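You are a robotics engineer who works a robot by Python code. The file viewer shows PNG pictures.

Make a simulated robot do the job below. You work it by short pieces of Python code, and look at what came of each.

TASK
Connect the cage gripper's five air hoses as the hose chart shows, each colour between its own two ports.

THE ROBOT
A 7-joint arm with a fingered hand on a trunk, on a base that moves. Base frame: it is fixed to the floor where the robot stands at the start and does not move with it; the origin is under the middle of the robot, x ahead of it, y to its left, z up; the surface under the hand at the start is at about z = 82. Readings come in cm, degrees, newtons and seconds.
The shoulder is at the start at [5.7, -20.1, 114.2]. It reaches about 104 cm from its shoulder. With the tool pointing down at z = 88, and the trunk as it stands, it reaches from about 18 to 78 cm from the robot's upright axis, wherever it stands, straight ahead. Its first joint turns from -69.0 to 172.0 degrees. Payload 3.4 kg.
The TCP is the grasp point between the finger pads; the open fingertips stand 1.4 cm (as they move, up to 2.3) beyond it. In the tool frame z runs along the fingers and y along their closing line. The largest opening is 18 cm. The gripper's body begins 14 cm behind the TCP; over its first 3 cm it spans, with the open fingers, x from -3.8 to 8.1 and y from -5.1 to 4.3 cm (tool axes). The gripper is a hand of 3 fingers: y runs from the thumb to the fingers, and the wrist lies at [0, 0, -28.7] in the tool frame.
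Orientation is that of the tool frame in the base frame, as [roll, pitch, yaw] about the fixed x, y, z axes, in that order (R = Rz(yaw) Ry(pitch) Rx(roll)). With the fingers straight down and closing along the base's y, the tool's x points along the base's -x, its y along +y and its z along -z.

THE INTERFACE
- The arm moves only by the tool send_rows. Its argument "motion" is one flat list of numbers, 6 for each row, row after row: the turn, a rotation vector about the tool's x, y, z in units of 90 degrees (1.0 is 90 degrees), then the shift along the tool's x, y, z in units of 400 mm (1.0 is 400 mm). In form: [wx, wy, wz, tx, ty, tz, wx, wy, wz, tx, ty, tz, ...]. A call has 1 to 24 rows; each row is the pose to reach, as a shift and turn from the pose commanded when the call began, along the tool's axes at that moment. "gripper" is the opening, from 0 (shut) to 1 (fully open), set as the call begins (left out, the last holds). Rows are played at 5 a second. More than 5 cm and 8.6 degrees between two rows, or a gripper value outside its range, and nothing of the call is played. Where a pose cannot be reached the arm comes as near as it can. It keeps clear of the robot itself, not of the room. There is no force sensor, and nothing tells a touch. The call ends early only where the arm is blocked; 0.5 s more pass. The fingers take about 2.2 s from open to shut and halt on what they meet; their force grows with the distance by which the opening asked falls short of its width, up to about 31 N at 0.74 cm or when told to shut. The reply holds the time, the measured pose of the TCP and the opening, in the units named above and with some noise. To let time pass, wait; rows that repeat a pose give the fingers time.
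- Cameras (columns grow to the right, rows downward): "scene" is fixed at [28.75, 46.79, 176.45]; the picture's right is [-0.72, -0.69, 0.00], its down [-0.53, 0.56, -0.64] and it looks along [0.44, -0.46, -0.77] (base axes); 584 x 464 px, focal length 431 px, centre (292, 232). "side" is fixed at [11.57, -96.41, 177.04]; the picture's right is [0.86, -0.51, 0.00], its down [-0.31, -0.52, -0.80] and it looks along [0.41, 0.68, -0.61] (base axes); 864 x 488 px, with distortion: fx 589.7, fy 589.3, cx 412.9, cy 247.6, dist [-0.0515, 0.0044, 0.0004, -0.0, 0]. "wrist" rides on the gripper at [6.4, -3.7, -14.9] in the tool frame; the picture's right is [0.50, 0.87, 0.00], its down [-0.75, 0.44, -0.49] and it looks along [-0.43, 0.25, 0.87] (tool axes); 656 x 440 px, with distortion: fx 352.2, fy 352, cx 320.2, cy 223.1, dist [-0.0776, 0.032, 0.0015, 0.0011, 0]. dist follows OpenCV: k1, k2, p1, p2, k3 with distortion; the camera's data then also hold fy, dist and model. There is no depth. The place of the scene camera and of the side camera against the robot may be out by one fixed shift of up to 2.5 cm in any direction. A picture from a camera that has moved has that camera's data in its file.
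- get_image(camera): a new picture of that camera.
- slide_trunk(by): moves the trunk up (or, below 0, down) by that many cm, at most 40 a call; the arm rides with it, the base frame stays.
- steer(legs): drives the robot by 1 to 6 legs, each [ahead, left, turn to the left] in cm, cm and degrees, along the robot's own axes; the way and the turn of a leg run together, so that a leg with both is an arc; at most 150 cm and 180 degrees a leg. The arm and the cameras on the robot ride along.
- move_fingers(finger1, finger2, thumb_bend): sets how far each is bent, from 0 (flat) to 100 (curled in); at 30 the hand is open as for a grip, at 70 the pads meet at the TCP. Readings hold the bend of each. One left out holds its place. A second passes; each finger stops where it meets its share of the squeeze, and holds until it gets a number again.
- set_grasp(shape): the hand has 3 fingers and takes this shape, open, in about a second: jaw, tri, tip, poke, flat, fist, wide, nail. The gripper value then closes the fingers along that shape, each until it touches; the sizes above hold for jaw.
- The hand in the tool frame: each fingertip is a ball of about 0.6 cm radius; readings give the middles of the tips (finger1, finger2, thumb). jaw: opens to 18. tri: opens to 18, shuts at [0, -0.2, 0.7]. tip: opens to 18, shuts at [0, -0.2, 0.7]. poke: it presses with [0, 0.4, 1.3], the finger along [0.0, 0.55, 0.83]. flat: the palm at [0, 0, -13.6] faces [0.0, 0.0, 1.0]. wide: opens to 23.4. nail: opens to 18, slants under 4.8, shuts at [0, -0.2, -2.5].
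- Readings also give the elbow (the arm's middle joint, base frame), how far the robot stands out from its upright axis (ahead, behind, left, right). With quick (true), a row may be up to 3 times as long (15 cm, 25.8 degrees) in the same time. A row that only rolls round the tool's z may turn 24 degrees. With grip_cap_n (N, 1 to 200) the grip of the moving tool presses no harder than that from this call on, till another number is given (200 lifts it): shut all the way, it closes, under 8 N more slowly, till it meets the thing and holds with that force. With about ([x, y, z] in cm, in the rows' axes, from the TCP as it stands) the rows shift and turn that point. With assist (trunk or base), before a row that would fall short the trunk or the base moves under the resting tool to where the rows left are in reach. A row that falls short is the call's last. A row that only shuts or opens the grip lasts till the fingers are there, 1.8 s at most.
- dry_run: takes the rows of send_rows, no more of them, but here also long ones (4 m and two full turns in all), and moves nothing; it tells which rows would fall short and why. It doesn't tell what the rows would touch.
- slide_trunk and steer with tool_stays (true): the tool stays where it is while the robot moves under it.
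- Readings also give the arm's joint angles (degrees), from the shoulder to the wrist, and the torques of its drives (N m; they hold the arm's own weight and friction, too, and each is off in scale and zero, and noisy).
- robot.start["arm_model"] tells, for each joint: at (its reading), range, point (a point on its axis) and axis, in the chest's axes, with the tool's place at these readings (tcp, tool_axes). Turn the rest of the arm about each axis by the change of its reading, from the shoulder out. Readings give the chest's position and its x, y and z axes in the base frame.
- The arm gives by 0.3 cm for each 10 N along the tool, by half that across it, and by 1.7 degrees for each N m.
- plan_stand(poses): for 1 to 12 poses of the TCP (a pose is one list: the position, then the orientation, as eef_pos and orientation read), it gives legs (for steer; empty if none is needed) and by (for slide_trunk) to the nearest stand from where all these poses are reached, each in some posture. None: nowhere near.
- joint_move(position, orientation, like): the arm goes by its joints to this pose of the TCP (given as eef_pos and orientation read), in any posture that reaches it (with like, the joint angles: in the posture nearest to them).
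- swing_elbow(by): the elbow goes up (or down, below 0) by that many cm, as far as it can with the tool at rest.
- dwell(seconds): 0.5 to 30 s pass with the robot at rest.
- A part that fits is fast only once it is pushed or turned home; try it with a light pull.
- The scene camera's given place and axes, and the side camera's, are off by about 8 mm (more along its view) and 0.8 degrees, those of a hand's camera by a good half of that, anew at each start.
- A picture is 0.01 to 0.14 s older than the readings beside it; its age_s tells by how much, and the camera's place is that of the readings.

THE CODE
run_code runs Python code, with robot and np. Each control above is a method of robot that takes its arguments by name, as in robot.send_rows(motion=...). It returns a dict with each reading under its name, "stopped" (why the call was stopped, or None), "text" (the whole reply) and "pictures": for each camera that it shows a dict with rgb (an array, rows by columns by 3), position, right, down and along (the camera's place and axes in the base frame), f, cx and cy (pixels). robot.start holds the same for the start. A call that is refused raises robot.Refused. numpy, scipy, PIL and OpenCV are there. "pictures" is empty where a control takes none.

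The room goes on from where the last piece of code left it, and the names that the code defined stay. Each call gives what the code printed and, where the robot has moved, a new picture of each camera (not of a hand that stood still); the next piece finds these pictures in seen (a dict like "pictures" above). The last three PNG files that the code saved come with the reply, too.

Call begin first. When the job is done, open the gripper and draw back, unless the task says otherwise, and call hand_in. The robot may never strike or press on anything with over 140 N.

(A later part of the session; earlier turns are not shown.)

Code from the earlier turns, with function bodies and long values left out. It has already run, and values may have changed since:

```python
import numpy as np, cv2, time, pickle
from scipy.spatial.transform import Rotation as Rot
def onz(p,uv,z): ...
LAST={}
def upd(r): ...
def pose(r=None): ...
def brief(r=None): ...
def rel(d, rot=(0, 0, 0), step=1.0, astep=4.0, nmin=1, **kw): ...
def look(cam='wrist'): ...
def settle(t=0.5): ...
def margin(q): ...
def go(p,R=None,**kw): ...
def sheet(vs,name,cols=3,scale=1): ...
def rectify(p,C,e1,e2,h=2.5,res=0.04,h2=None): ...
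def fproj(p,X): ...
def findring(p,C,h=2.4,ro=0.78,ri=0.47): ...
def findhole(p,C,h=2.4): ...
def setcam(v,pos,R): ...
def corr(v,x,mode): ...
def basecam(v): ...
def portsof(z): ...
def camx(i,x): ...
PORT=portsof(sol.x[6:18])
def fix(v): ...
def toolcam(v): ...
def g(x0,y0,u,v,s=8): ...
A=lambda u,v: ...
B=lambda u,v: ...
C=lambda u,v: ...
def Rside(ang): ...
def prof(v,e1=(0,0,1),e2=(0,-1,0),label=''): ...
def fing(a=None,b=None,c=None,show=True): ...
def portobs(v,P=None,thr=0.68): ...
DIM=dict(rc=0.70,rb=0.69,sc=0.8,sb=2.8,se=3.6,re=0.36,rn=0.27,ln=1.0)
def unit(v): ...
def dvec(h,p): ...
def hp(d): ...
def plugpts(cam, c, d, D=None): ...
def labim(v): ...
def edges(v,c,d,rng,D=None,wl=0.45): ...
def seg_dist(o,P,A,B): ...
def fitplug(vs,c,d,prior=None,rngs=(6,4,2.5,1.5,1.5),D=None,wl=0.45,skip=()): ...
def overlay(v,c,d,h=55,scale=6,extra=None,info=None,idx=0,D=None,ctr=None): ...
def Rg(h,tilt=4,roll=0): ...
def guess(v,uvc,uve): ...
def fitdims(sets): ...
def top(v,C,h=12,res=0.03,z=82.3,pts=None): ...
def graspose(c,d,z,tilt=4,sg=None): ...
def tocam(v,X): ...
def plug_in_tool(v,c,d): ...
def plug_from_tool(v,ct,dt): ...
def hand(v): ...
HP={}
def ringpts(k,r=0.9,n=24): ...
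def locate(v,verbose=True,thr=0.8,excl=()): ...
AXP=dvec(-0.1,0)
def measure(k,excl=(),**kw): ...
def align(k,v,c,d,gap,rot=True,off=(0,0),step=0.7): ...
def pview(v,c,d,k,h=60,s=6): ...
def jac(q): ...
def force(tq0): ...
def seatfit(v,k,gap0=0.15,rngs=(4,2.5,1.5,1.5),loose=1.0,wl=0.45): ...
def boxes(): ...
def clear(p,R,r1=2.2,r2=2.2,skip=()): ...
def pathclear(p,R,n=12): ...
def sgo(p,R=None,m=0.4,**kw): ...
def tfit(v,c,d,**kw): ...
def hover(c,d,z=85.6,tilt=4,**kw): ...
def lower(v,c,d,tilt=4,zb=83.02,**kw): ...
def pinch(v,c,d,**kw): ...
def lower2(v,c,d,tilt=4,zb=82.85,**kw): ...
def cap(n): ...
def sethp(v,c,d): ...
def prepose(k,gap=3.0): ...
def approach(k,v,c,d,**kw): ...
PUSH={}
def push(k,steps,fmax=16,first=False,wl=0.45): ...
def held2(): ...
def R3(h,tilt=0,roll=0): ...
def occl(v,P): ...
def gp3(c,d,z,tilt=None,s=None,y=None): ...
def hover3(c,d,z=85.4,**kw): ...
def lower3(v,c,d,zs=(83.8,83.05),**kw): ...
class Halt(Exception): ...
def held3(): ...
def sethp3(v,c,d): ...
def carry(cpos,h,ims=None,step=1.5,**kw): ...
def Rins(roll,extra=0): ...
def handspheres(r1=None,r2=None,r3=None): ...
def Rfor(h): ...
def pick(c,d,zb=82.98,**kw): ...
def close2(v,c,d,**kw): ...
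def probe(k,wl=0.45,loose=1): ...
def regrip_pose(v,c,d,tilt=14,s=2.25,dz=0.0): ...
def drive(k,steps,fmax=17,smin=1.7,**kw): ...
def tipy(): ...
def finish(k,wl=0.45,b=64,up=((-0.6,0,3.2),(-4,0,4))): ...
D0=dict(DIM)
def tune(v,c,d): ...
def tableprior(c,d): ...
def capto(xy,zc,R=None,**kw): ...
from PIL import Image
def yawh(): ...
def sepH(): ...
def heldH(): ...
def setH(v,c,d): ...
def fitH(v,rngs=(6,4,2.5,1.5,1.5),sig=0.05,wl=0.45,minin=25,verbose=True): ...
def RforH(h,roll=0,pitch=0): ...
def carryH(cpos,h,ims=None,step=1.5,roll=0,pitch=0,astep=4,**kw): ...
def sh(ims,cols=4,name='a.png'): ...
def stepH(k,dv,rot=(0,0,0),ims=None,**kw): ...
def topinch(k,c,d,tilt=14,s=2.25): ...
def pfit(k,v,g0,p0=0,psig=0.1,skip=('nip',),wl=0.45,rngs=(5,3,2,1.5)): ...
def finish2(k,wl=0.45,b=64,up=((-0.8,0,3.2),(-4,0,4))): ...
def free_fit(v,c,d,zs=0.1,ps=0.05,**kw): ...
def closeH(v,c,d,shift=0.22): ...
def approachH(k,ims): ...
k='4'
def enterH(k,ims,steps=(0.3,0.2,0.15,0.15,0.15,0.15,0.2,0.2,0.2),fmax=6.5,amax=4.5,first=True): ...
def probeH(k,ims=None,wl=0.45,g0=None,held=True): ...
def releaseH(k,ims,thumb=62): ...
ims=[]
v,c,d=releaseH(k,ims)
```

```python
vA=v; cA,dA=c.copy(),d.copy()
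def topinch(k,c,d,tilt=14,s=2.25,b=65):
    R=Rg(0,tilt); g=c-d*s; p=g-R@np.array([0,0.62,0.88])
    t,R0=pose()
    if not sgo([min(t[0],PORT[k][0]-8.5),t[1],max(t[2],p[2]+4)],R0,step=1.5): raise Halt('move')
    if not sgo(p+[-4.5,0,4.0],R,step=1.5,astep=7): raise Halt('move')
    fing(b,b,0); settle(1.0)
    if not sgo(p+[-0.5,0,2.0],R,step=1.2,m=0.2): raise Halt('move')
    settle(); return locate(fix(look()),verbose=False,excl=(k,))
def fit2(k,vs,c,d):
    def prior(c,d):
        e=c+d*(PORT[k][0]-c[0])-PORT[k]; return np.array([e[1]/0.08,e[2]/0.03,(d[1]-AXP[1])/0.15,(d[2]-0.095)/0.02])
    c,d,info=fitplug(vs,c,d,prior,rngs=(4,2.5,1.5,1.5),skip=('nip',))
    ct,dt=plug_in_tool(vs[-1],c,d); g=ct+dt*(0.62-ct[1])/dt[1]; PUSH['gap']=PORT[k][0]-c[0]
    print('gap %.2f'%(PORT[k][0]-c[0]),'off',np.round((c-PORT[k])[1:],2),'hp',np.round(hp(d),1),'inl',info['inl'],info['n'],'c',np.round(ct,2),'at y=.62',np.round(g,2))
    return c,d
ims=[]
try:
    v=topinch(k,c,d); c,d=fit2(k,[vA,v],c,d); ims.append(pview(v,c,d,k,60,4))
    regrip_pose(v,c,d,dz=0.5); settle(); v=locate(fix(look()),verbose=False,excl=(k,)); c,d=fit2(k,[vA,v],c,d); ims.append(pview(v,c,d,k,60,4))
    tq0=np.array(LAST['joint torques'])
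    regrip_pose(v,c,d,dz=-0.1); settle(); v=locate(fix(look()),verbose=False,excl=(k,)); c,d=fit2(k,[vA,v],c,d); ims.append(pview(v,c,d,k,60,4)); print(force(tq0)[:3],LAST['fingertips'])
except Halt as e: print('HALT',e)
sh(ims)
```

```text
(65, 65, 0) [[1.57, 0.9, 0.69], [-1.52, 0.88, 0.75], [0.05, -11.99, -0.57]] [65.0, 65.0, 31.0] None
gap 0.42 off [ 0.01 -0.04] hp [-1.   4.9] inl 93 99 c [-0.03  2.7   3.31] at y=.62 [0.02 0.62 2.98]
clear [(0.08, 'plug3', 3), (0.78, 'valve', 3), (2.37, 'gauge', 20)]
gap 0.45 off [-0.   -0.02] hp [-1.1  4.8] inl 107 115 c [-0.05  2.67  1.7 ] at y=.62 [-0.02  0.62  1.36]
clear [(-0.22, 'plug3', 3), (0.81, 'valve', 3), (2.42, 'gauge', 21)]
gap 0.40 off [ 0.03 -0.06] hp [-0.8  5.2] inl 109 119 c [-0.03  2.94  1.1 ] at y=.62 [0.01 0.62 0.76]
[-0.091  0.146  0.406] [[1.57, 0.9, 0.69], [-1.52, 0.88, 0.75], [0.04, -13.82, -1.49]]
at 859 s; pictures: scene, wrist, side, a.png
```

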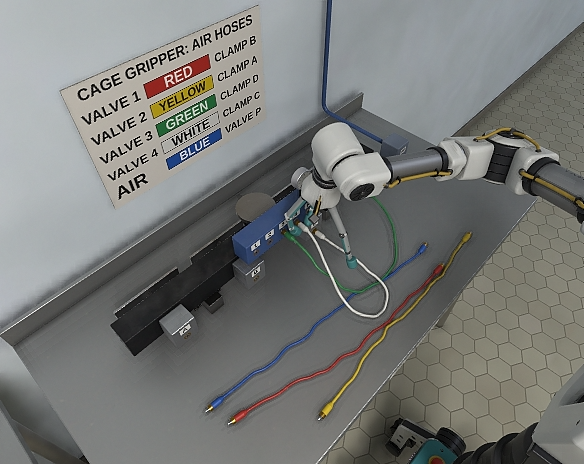

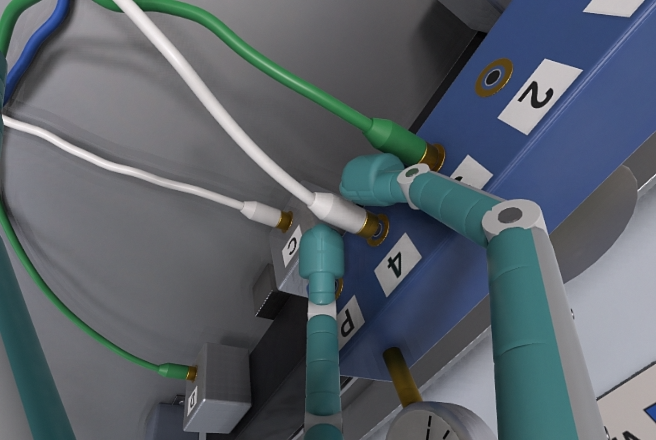

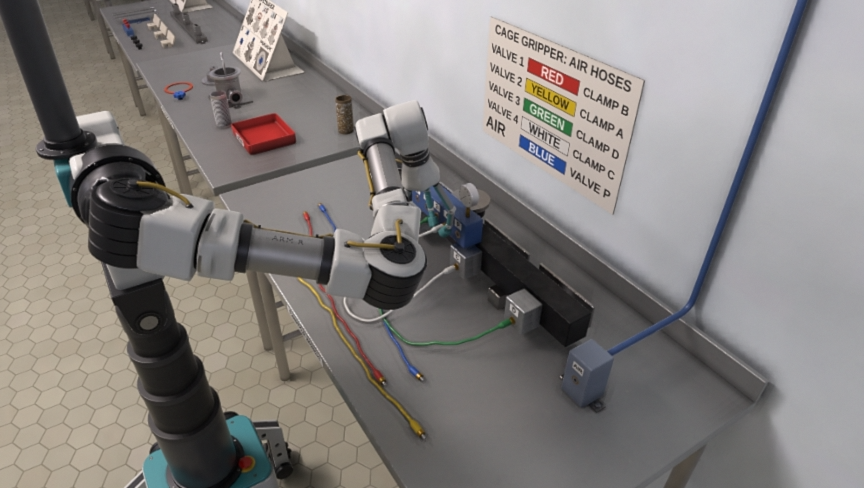

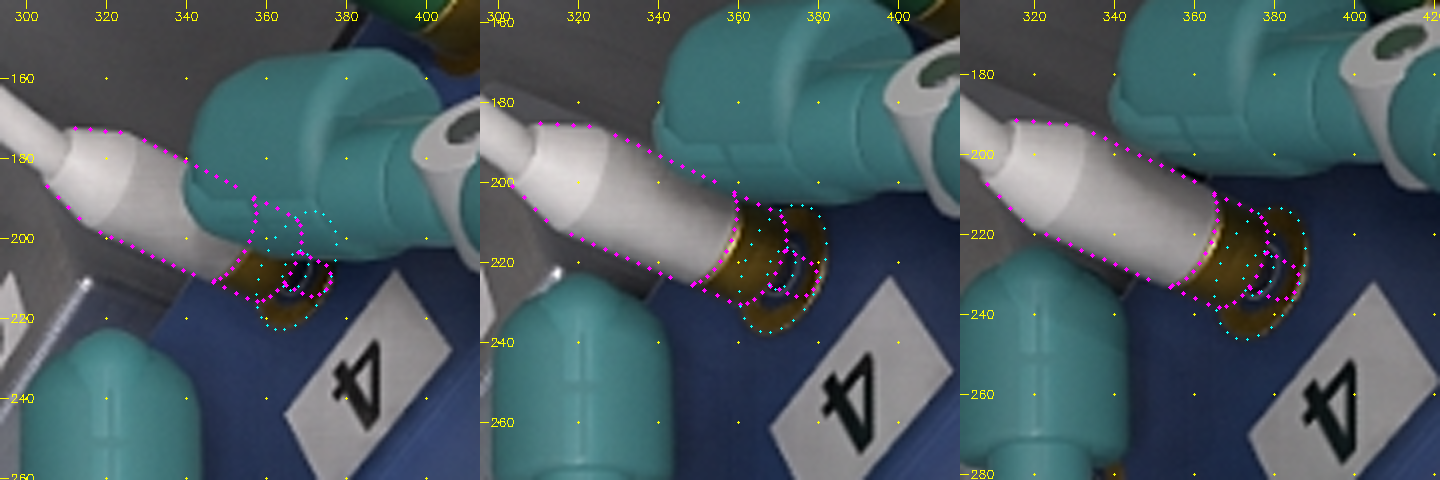

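```python
ims=[]
rel([0.1,0,0.02],step=0.2); settle(); PUSH['tq0']=np.array(LAST['joint torques'])
fing(70,70); settle(); v,c,d=probe(k); ims.append(pview(v,c,d,k,45,4))
if held2():
    rel([0.3,0,0.38],step=0.25); settle(); v,c,d=probe(k); ims.append(pview(v,c,d,k,45,4))
    if held2(): ims+=drive(k,[0.4,0.35,0.3,0.25])
sh(ims,3)
```

```text
(70, 70, None) [[1.07, 0.45, 1.08], [-1.1, 0.43, 1.04], [0.04, -13.82, -1.49]] [67.0, 67.0, 0.0] None
gap 0.43 off [ 0.01 -0.07] hp [0.2 9.8] inl 44 45 F [-3.4 -0.4 -1.6] tips [ 1.07  0.45  1.08 -1.1   0.43  1.04] s 2.21 piv [-0.05  1.1 ] tcp [73.59 -3.49 96.04]
gap 0.44 off [ 0.03 -0.04] hp [-0.3  5.8] inl 35 37 F [ 0.6 -0.3  1.1] tips [ 1.12  0.3   0.92 -0.99  0.33  1.02] s 2.12 piv [-0.01  1.14] tcp [73.76 -3.5  96.3 ]
gap 0.45 off [ 0.02 -0.04] hp [-0.   6.9] inl 37 38 F [3.4 0.  0.6] tips [ 1.11  0.16  0.81 -1.02  0.    1.03] s 2.11 piv [-0.03  1.12] tcp [74.  -3.5 96.3]
gap 0.45 off [ 0.04 -0.05] hp [-0.6  6.8] inl 37 39 F [ 4.9 -0.4  1.6] tips [ 0.99 -0.03  0.93 -1.08 -0.19  0.91] s 2.04 piv [-0.02  1.03] tcp [74.28 -3.46 96.27]
gap 0.46 off [ 0.05 -0.04] hp [-0.8  6.7] inl 34 35 F [7.7 0.2 1.1] tips [ 0.93 -0.34  0.81 -1.   -0.23  0.96] s 2.04 piv [-0.    0.97] tcp [74.45 -3.47 96.26]
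gap 0.47 off [ 0.06 -0.06] hp [-1.3  6.2] inl 38 39 F [9.7 0.4 1.2] tips [ 0.97 -0.47  0.88 -1.01 -0.47  0.9 ] s 2.04 piv [-0.    0.92] tcp [74.64 -3.43 96.25]
at 868 s; pictures: scene, wrist, side, a.png
```

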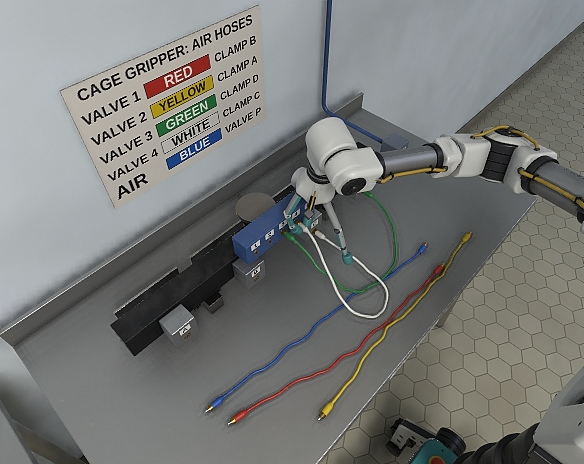

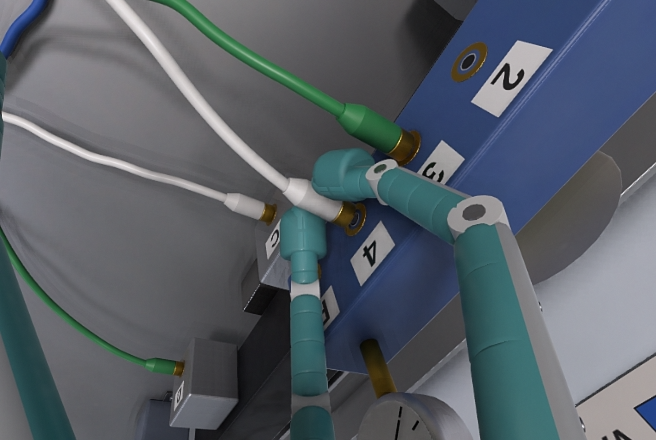

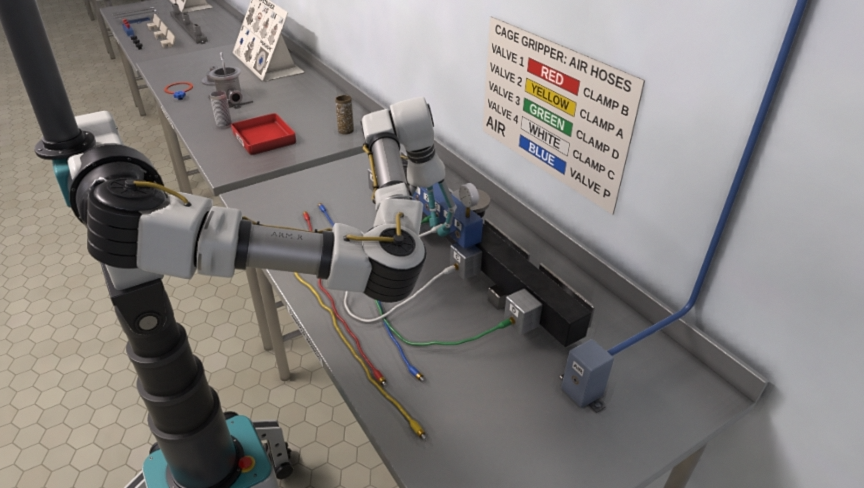

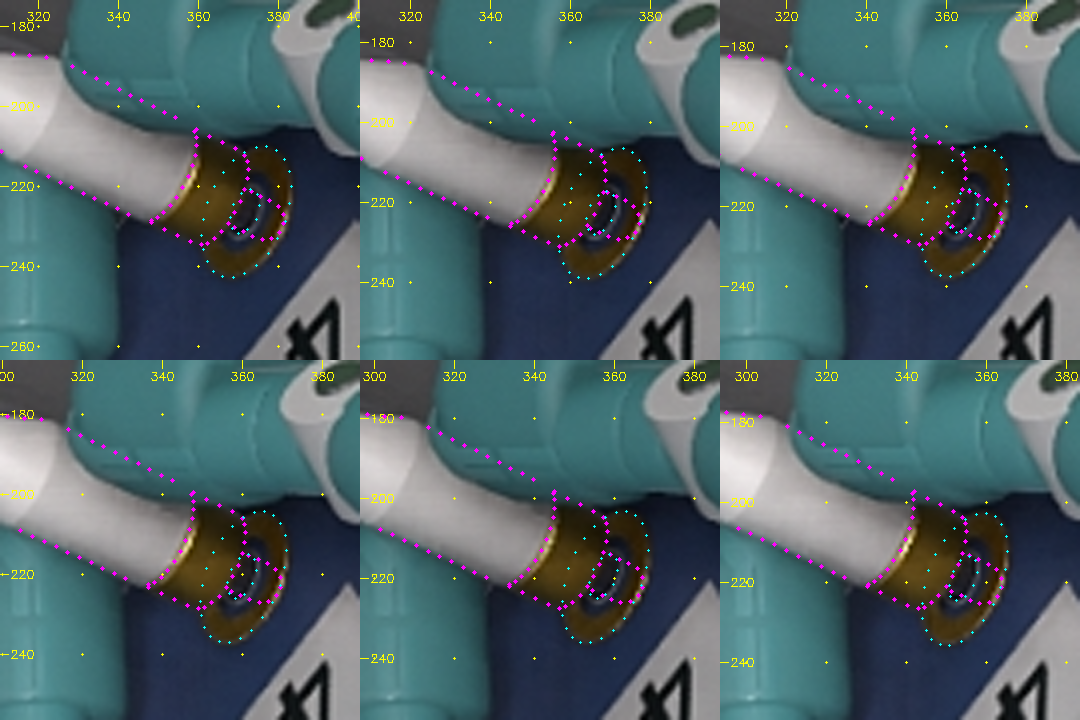

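```python
ims=[]
rel([-0.3,-0.03,0.2],step=0.2); settle(); v,c,d=probe(k); ims.append(pview(v,c,d,k,45,4))
if held2(): ims+=drive(k,[0.3,0.2,0.2])
sh(ims,4)
```

```text
gap 0.44 off [ 0.05 -0.04] hp [-0.   3.8] inl 26 26 F [ 4.8 -0.7  1.5] tips [ 0.97 -0.47  0.88 -1.01 -0.41  1.  ] s 2.12 piv [-0.    0.98] tcp [74.52 -3.49 96.4 ]
gap 0.47 off [ 0.03 -0.01] hp [-1.   2.6] inl 25 25 F [8.6 0.2 1.4] tips [ 0.97 -0.47  0.88 -1.04 -0.49  0.89] s 2.05 piv [-0.01  0.95] tcp [74.59 -3.47 96.45]
gap 0.41 off [ 0.07 -0.05] hp [-1.6  4. ] inl 25 25 F [10.6  0.   1.3] tips [ 1.01 -0.49  0.74 -1.05 -0.57  0.85] s 1.98 piv [-0.01  0.97] tcp [74.78 -3.41 96.4 ]
gap 0.42 off [ 0.04 -0.02] hp [-2.5  2. ] inl 20 21 F [11.1 -0.2  1.6] tips [ 1.09 -0.52  0.81 -0.98 -0.72  0.82] s 1.95 piv [0.   0.95] tcp [74.88 -3.42 96.5 ]
at 873 s; pictures: scene, wrist, side, a.png
```

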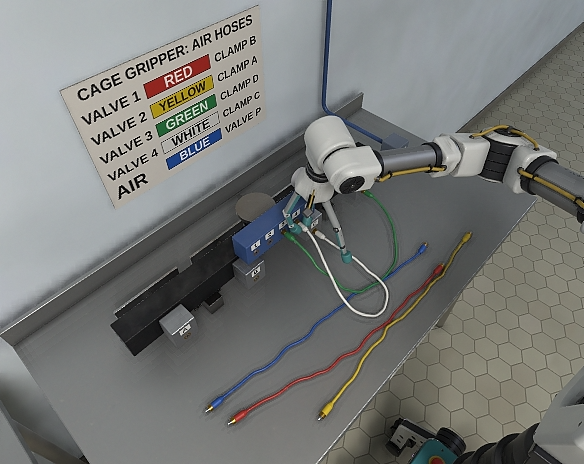

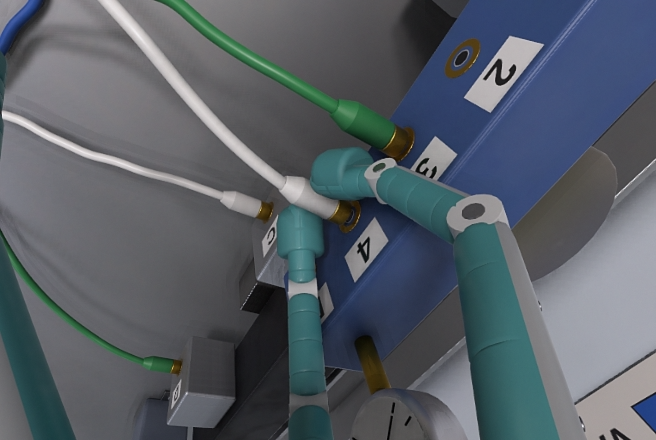

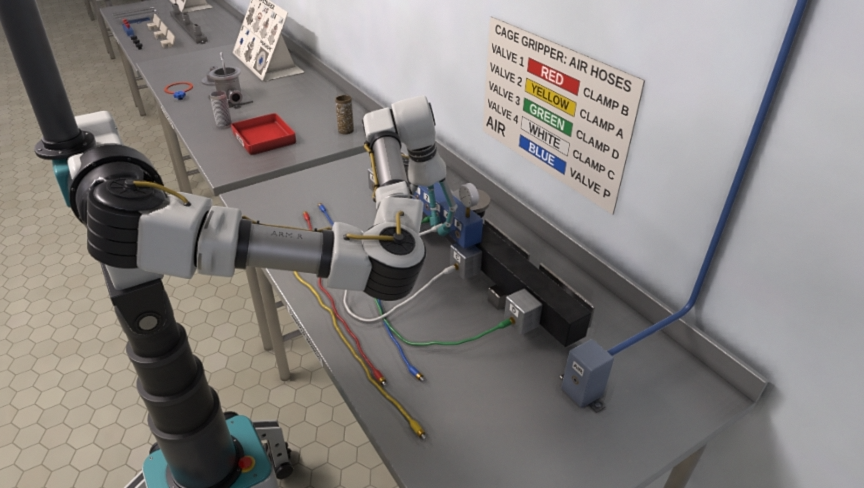

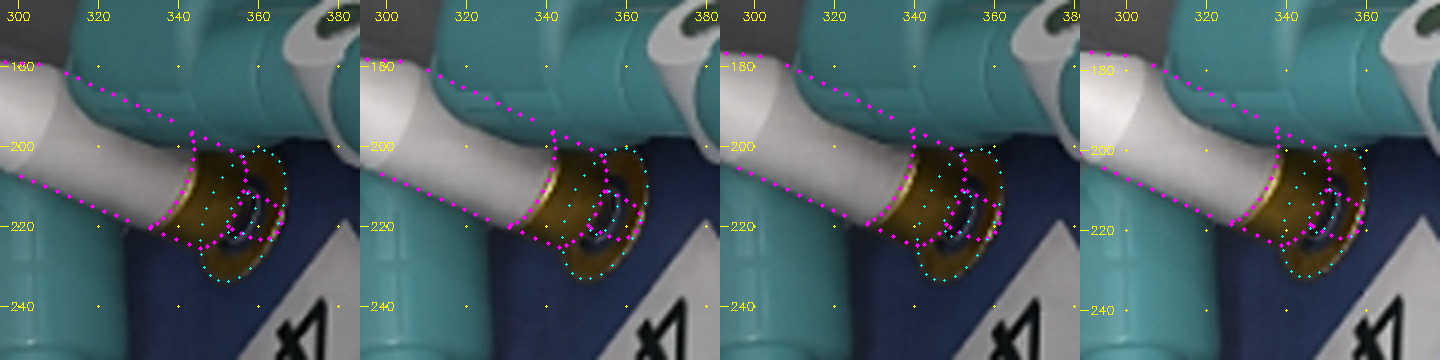

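```python
ims=[]
rel([0.1,-0.12,0.03],step=0.2); settle(); v,c,d=probe(k); ims.append(pview(v,c,d,k,45,4))
if held2() and PUSH['gap']>0.2: ims+=drive(k,[0.2,0.2,0.2],smin=1.65)
sh(ims,4)
```

```text
gap 0.37 off [ 0.06 -0.06] hp [0.1 3.6] inl 27 27 F [11.4 -0.9  0.9] tips [ 1.14 -0.57  0.8  -0.98 -0.72  0.82] s 1.92 piv [0.04 0.93] tcp [75.01 -3.52 96.4 ]
gap 0.24 off [ 0.06 -0.04] hp [0.3 3.5] inl 27 27 F [ 9.7 -0.   1.3] tips [ 1.16 -0.58  0.84 -1.02 -0.56  0.83] s 1.69 piv [0.04 0.96] tcp [75.28 -3.54 96.45]
gap 0.01 off [ 0.06 -0.04] hp [0.4 3.3] inl 28 28 F [ 9.  -0.3  1.2] tips [ 1.16 -0.58  0.84 -1.02 -0.56  0.83] s 1.69 piv [0.04 0.97] tcp [75.5  -3.54 96.46]
at 876 s; pictures: scene, wrist, side, a.png
```

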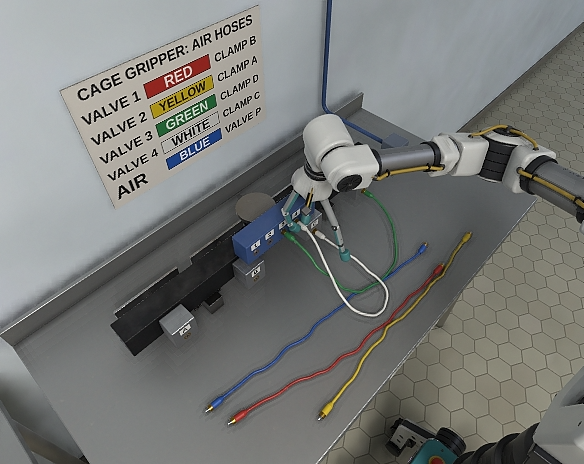

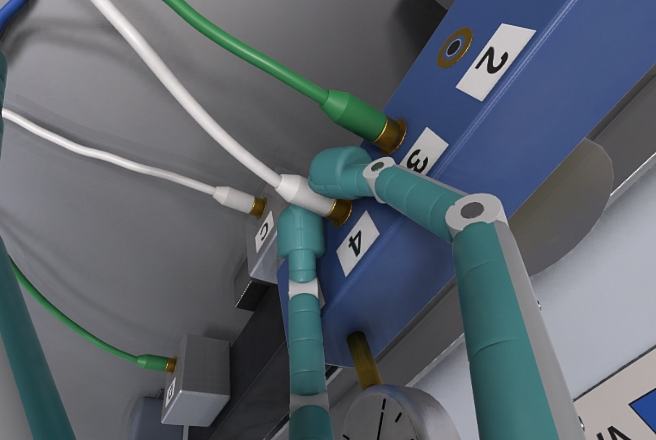

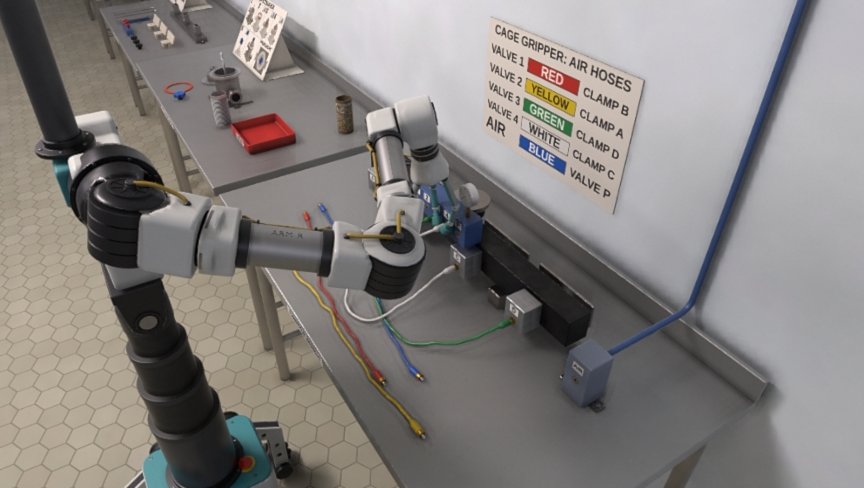

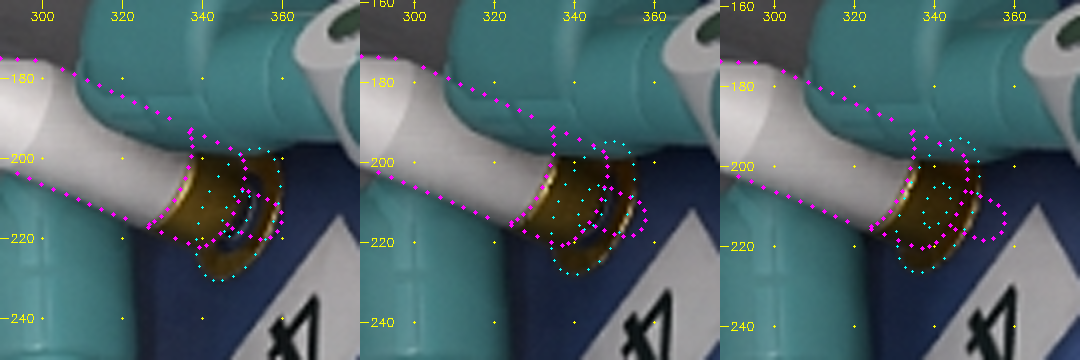

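```python
ims=drive(k,[0.12],smin=1.4)
ims+=finish2(k,b=65); sh(ims)
```

```text
gap -0.01 off [ 0.05 -0.02] hp [0.7 2.1] inl 27 27 F [11.1 -0.   0.9] tips [ 1.17 -0.61  0.71 -0.99 -0.72  0.82] s 1.73 piv [0.05 0.94] tcp [75.58 -3.56 96.51]
gap -0.01 off [ 0.03 -0.04] hp [1.7 2.9] inl 20 20 F [-2.5 -1.7  0.7] tips [ 1.11  0.14  0.87 -0.93  0.26  0.99] s 1.85 piv [0.05 1.18] tcp [74.56 -3.63 96.49]
gap 0.02 off [-0.01 -0.01] hp [2.1 2.2] inl 23 23 F [-8.  -1.3  1. ] tips [ 1.    0.72  1.07 -1.05  0.73  1.09] s 1.91 piv [0.02 1.29] tcp [73.92 -3.65 96.52]
gap -0.03 off [-0.04 -0.  ] hp [1.7 4. ] inl 28 28 F [-0.1  0.2  0.4] tips [ 1.44  0.84  0.7  -1.48  0.93  0.81] s 2.38 piv [0.   1.38] tcp [73.34 -3.67 96.49]
DONE 4 gaps -0.012965494374228115 0.022650369926992653 -0.029627430777907193
Traceback (most recent call last):
  File "code126", line 2, in <module>
    ims+=finish2(k,b=65); sh(ims)
                          ~~^^^^^
  File "code91", line 28, in sh
    if ims: sheet(ims,name,min(cols,len(ims)))
            ~~~~~^^^^^^^^^^^^^^^^^^^^^^^^^^^^^
  File "code10", line 15, in sheet
    Image.fromarray(np.vstack([np.hstack(ims[i:i+cols]) for i in range(0,len(ims),cols)])).save(name)
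                               ~~~~~~~~~^^^^^^^^^^^^^^^
ValueError: all the input array dimensions except for the concatenation axis must match exactly, but along dimension 0, the array at index 0 has size 360 and the array at index 1 has size 450
at 886 s; pictures: scene, wrist, side
```

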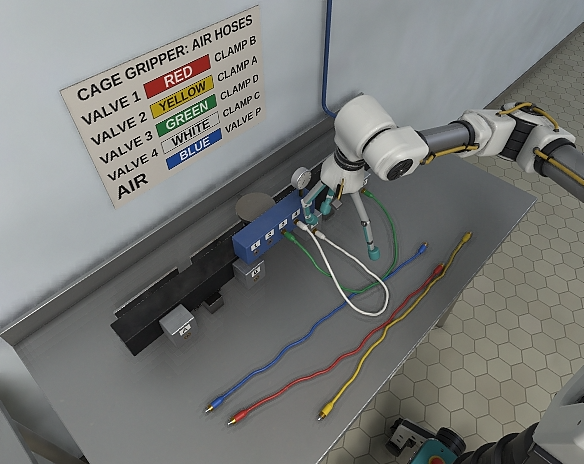

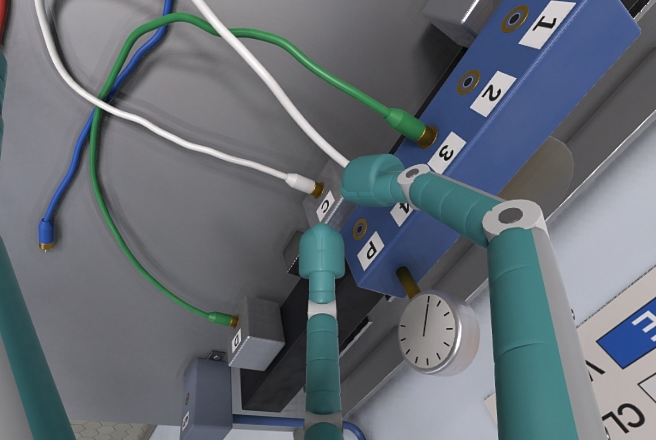

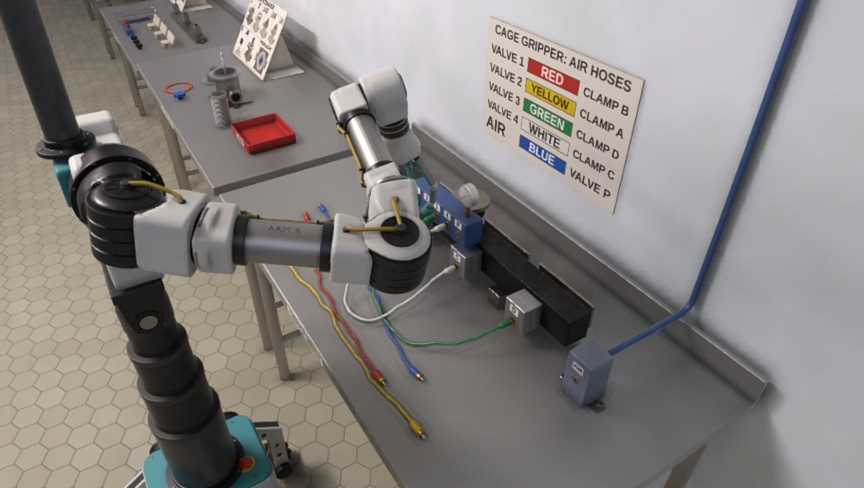

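```python
def sh(ims,cols=4,name='a.png'):
    if not ims: return
    H=max(i.shape[0] for i in ims); W=max(i.shape[1] for i in ims)
    sheet([cv2.resize(np.ascontiguousarray(i),(W,H)) for i in ims],name,min(cols,len(ims)))
s=robot.get_image(camera='scene')['pictures']['scene']
for uv in [(537,198),(320,464),(365,108),(3,335),(75,464)]: print(uv,np.round(onz(s,uv,82.0),1))
print([ (k_,LAST[k_]) for k_ in LAST if 'chest' in k_ or 'stand' in k_]); print(list(LAST.keys()))
print(sgo([60,-10,107],Rg(20,0),step=2.5,astep=7)); fing(69,69,62); settle(1)
upd(robot.steer(legs=[[0,-20,0]])); brief()
print(sgo([53,-26,92],R3(-70,0),step=2.5,astep=8)); settle(); print(LAST['joint angles'])
DIM.update(D0)
v=fix(look()); Image.fromarray(top(v,[53,-30],12,0.03)).save('t.png')
```

```text
(537, 198) [ 38.1 -70.5  82. ]
(320, 464) [37.7 29.5 82. ]
(365, 108) [104.3 -71.3  82. ]
(3, 335) [110.2  61.   82. ]
(75, 464) [72.5 62.9 82. ]
[('stands out', [61.3, 28.1, 25.4, 47.7]), ('chest position', [10.83, 4.48, 127.11]), ('chest axes', [[0.9997, 0.0005, -0.0256], [-0.0004, 1.0, 0.0035], [0.0256, -0.0035, 0.9997]])]
['stopped', 'text', 't', 'eef_pos', 'orientation', 'grip_width', 'shape', 'bend', 'fingertips', 'joint angles', 'joint torques', 'elbow', "joints allow a turn about the tool's z of", 'trunk travel left (down, up)', 'robot x, y, heading', 'stands out', 'chest position', 'chest axes', 'pictures']
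True
(69, 69, 62) [[0.72, 0.33, 0.73], [-0.73, 0.44, 0.7], [0.04, -4.33, 1.47]] [69.0, 69.0, 62.0] None
t 892.6 pos [59.99, -30.16, 107.17] rpy [179.9, -0.2, 109.6] w 1.43 stop None q [91.3, 46.1, -76.0, 121.1, 97.2, -102.0, 56.1]
True
[76.9, 45.6, -86.6, 133.0, 77.9, -92.0, 66.7]
at 895 s; pictures: scene, wrist, side, t.png
```

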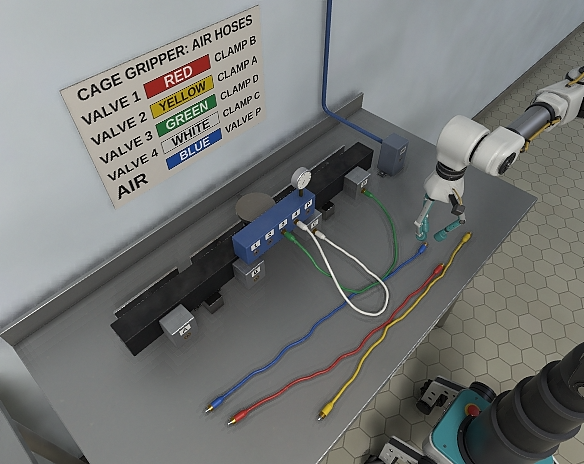

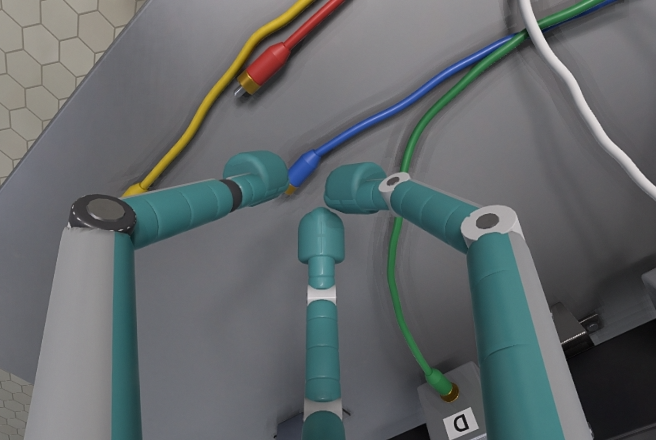

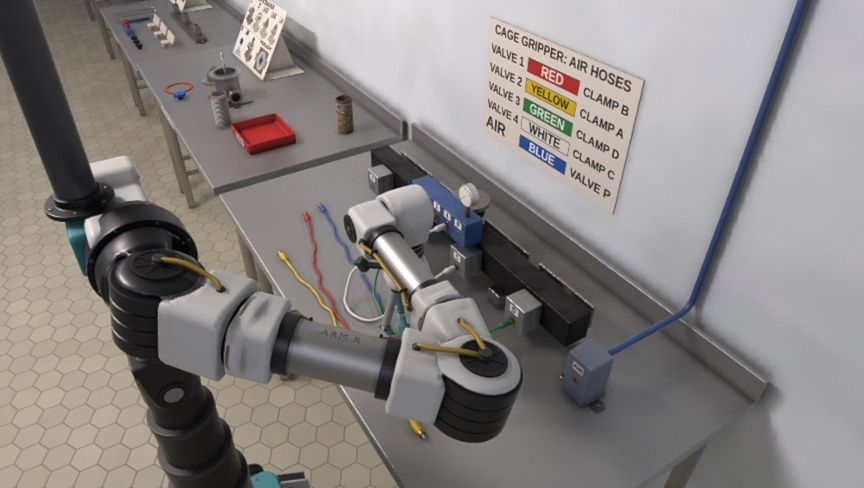

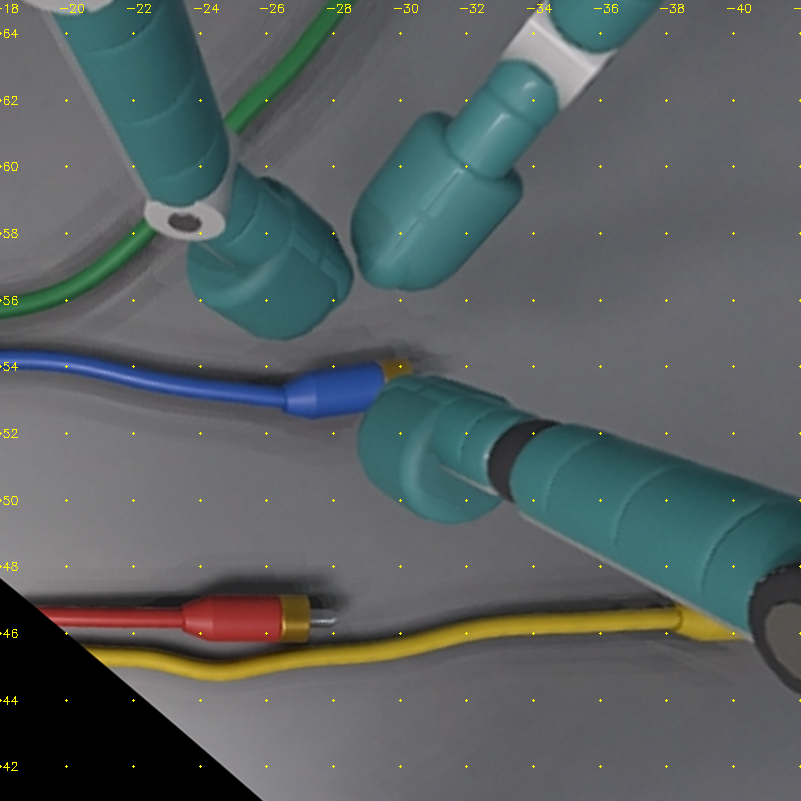

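```python
def gpH(c,d,z,dh=0,frac=0.6,s=1.1,y=-1.0):
    J=c-3.6*d; h=hp(d)[0]; g=J-dvec(h+dh,0)*s; g[2]=z; R=R3(h+dh*frac,0)
    return g-R@np.array([0,y,0.72]),R
def pickH(c,d,ims,dh=0,zb=82.88,**kw):
    p,R=gpH(c,d,85.4,dh,**kw); print('clear',clear(p-[0,0,2.5],R))
    if not (sgo(p+[0,0,3],R) and sgo(p,R,step=1.5)): raise Halt('move')
    settle(); v=fix(look()); c,d=tfit(v,c,d); ims.append(overlay(v,c,d,70,4))
    for z in (83.7,zb):
        p,R=gpH(c,d,z,dh,**kw); t,Rh=hand(v); rv=Rot.from_matrix(R@Rh.T).as_rotvec(degrees=True)
        rel(p-t,rv if z>83.5 else (0,0,0),step=0.6); settle(); v=fix(look()); c,d=tfit(v,c,d,rngs=(4,2.5,1.5,1.5))
        print('  in tool',plug_in_tool(v,c,d),'tcp',hand(v)[0],LAST['joint torques'][:4],LAST['fingertips'])
    ims.append(overlay(v,c,d,70,4)); return v,c,d
c=np.array([53.6,-30.1,82.68]); d=dvec(-82,0); ims=[]
try:
    c,d=tfit(v,c,d); v,c,d=pickH(c,d,ims,dh=-14)
except Halt as e: print('HALT',e)
sh(ims)
```

```text
table plug [ 53.437 -29.957  82.675] [-81.955  -0.017] inl 41 42
clear [(14.9, 'plugD', 26), (18.08, 'plugC', 10), (18.32, 'clampD', 26)]
table plug [ 53.474 -29.928  82.661] [-81.788  -0.124] inl 55 56
table plug [ 53.629 -30.046  82.586] [-81.843   0.094] inl 55 59
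  in tool (array([-4.737, -0.548,  1.732]), array([-0.989,  0.146, -0.005])) tcp [ 54.191 -25.317  84.335] [17.27, 1.86, 8.48, 3.13] [[0.72, 0.33, 0.73], [-0.73, 0.44, 0.7], [-0.01, -2.41, 0.67]]
table plug [ 53.536 -30.035  82.611] [-81.797  -0.016] inl 55 58
  in tool (array([-4.668, -0.611,  0.999]), array([-0.989,  0.146, -0.003])) tcp [ 54.161 -25.372  83.628] [16.99, 2.26, 8.33, 2.96] [[0.72, 0.33, 0.73], [-0.73, 0.44, 0.7], [-0.01, -2.41, 0.67]]
at 901 s; pictures: scene, wrist, side, a.png
```

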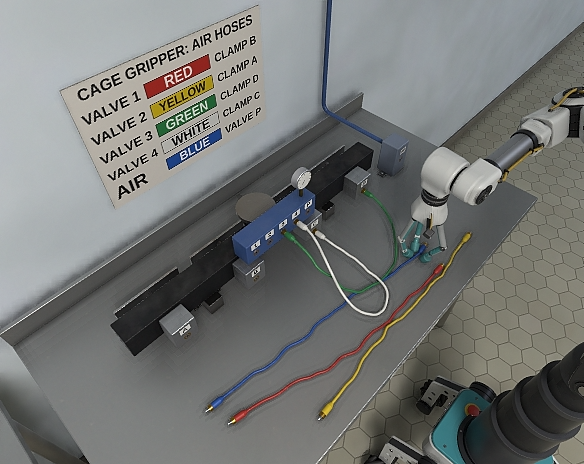

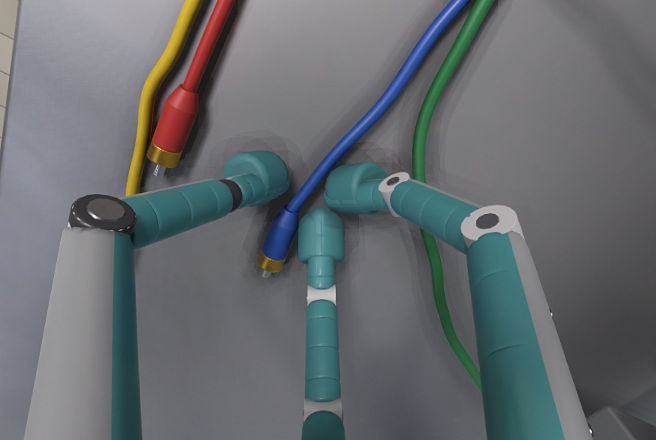

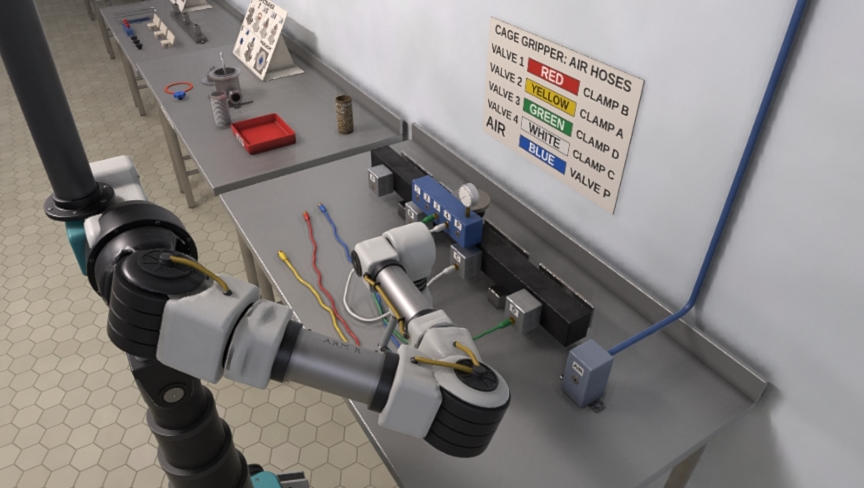

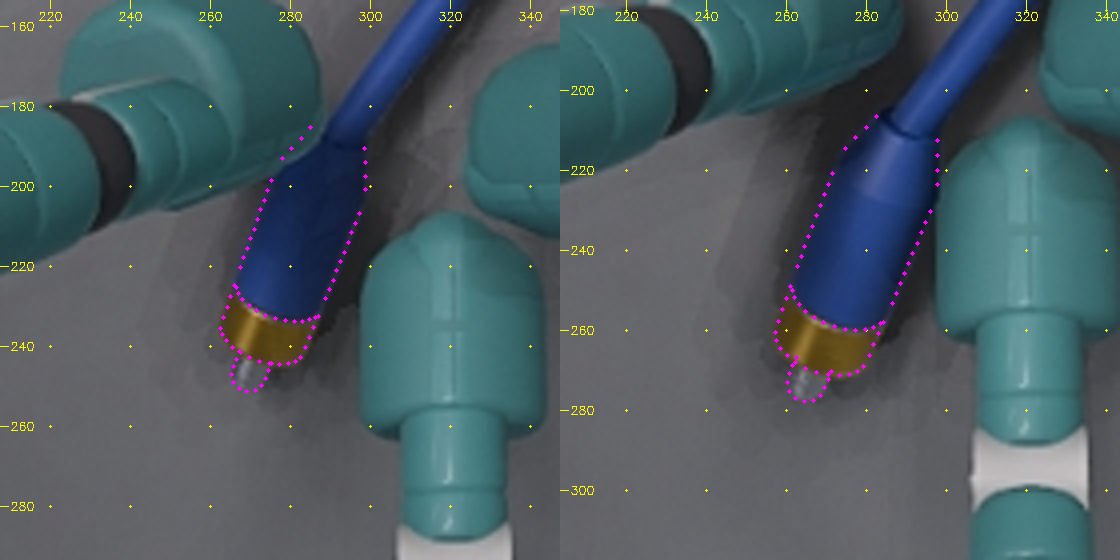

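```python
ims=[]; full=[]
def scn(): return robot.get_image(camera='scene')['pictures']['scene']['rgb']
try:
    tune(v,c,d)
    v,c,d=closeH(v,c,d); h=hp(d)[0]; ims.append(overlay(v,c,d,50,3))
    v,c,d=carryH(c+[0,0,0.8],h,ims,step=0.4)
    v,c,d=carryH(c+[0,-3,2.5],-88,ims,step=1); full.append(scn())
    for y,z in ((-43,87),(-53,88),(-63,90)):
        v,c,d=carryH([54,y,z],-90,ims,step=1.5); full.append(scn())
except Halt as e: print('HALT',e)
sh(ims,6,'b.png'); sh(full,2)
```

```text
0.665 [ 53.53 -30.02  82.63] [-81.6  -0.3]
0.675 [ 53.56 -30.11  82.52] [-81.8   0.7]
0.685 [ 53.59 -30.22  82.39] [-81.9   1.7]
0.695 [ 53.63 -30.36  82.22] [-82.    2.9]
0.705 [ 53.66 -30.48  82.08] [-82.    3.8]
rb 0.665
(71, 71, 71) [[0.52, 0.53, 0.73], [-0.46, 0.46, 0.72], [0.0, -1.06, 0.84]] [70.0, 70.0, 69.0] None
[[0.52, 0.53, 0.73], [-0.46, 0.46, 0.72], [0.0, -1.06, 0.84]] sep 1.56
table plug [ 53.961 -29.954  82.647] [-82.834  -0.264] inl 48 50
  grip in tool [-4.565  0.074  0.927] [-0.992  0.128  0.001] joint [-0.994 -0.386  0.923]
t 904.2 in hand c [-4.5  0.2  1.8] jt [-1.06 -0.39  0.93] yaw/tilt 9.6 14.0 | world [ 53.96 -30.01  82.56] hp [-80.5 -13.6] inl 44 48 sep 1.56
HALT poor fit
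at 904 s; pictures: scene, wrist, side, b.png
```

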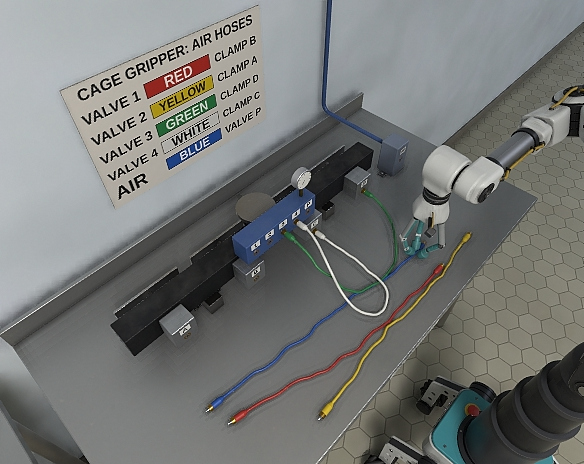

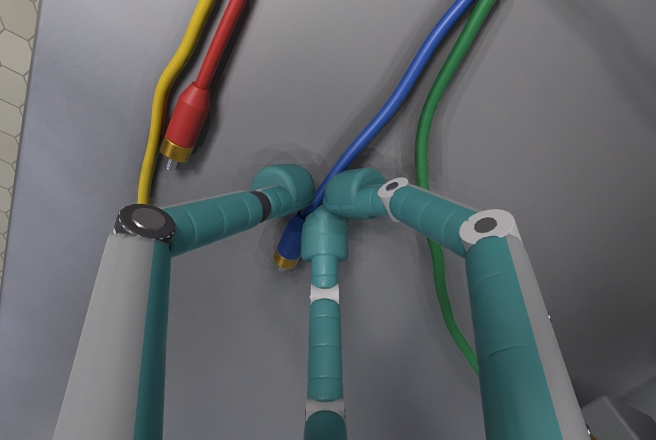

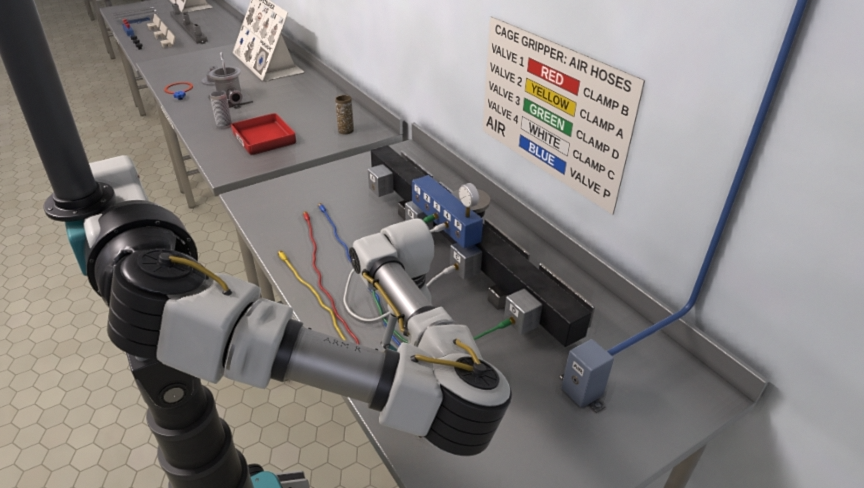

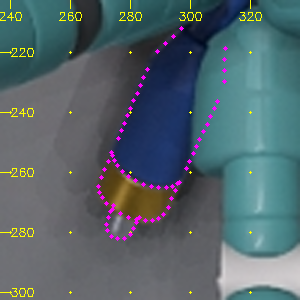

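```python
ims=[]; full=[]
v,c,d=HP['last']; ct,dt=plug_in_tool(v,c,d); HP.update(c=ct,d=dt)
try:
    rel([0,0,0.7],step=0.4); settle(); v=fix(look()); c,d=fitH(v); ims.append(overlay(v,c,d,50,3))
    rel([0,-3,2.0],step=1); settle(); v=fix(look()); c,d=fitH(v); ims.append(overlay(v,c,d,50,3)); full.append(scn())
    for i in range(3):
        t,R=pose()
        if not sgo(t+[0,-10,1],R,step=1.5): raise Halt('move')
        v=fix(look()); c,d=fitH(v); ims.append(overlay(v,c,d,50,3)); full.append(scn())
except Halt as e: print('HALT',e)
sh(ims,6,'b.png'); sh(full,2)
```

```text
t 905.5 in hand c [-4.5   0.04  1.86] jt [-1.05 -0.39  0.94] yaw/tilt 7.1 14.9 | world [ 53.96 -29.91  83.27] hp [-82.6 -14.5] inl 25 32 sep 1.56
t 907.6 in hand c [-4.09  0.05  1.37] jt [-0.54 -0.24  0.92] yaw/tilt 4.7 7.2 | world [ 53.94 -32.57  85.72] hp [-85.   -6.9] inl 5 8 sep 1.56
HALT poor fit
at 908 s; pictures: scene, wrist, side, b.png
```

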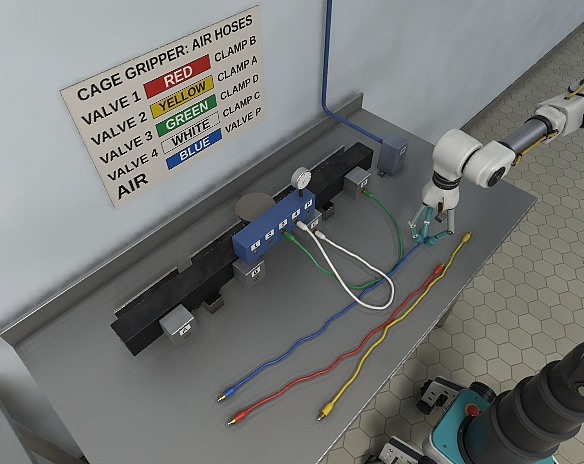

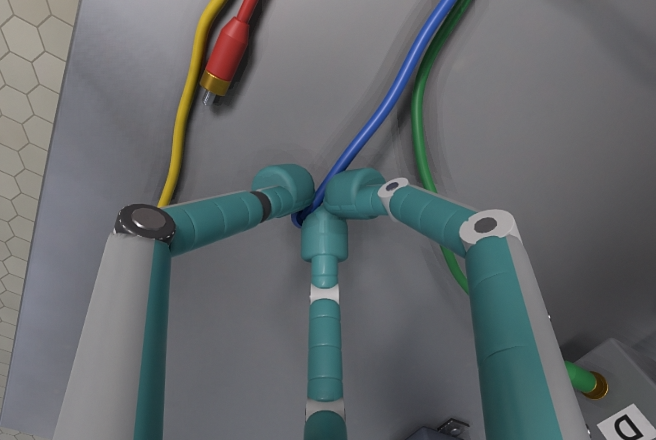

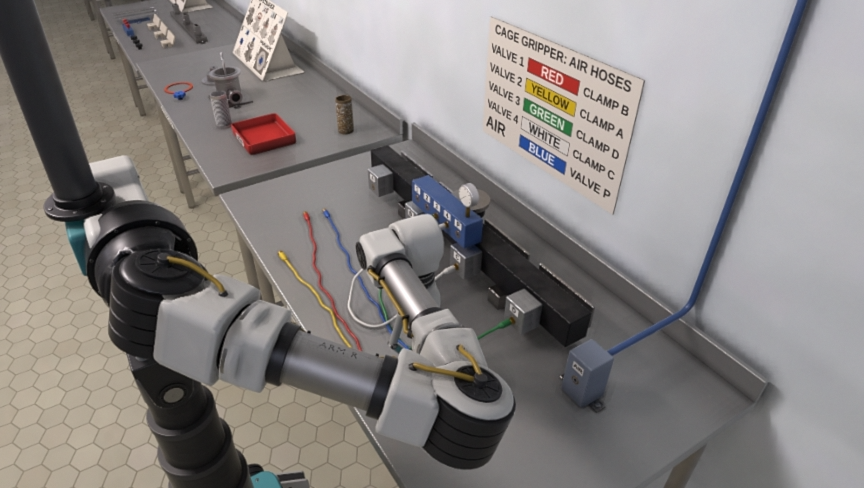

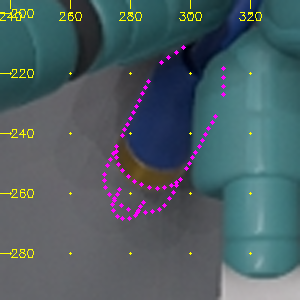

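```python
s0=scn(); rel([0,0,3],step=0.8); settle(1); v=fix(look()); s1=scn(); print(LAST['fingertips'],pose()[0])
def crp(im,u,w,h=45,sc_=7): return cv2.resize(np.ascontiguousarray(im[w-h:w+h,u-h:u+h]),None,fx=sc_,fy=sc_,interpolation=cv2.INTER_CUBIC)
sh([crp(s0,425,238),crp(s1,425,238),crp(v['rgb'],305,220)],3)
```

```text
[[0.52, 0.53, 0.73], [-0.46, 0.46, 0.72], [0.0, -1.06, 0.84]] [ 53.79 -28.31  89.89]
at 911 s; pictures: scene, wrist, side, a.png
```

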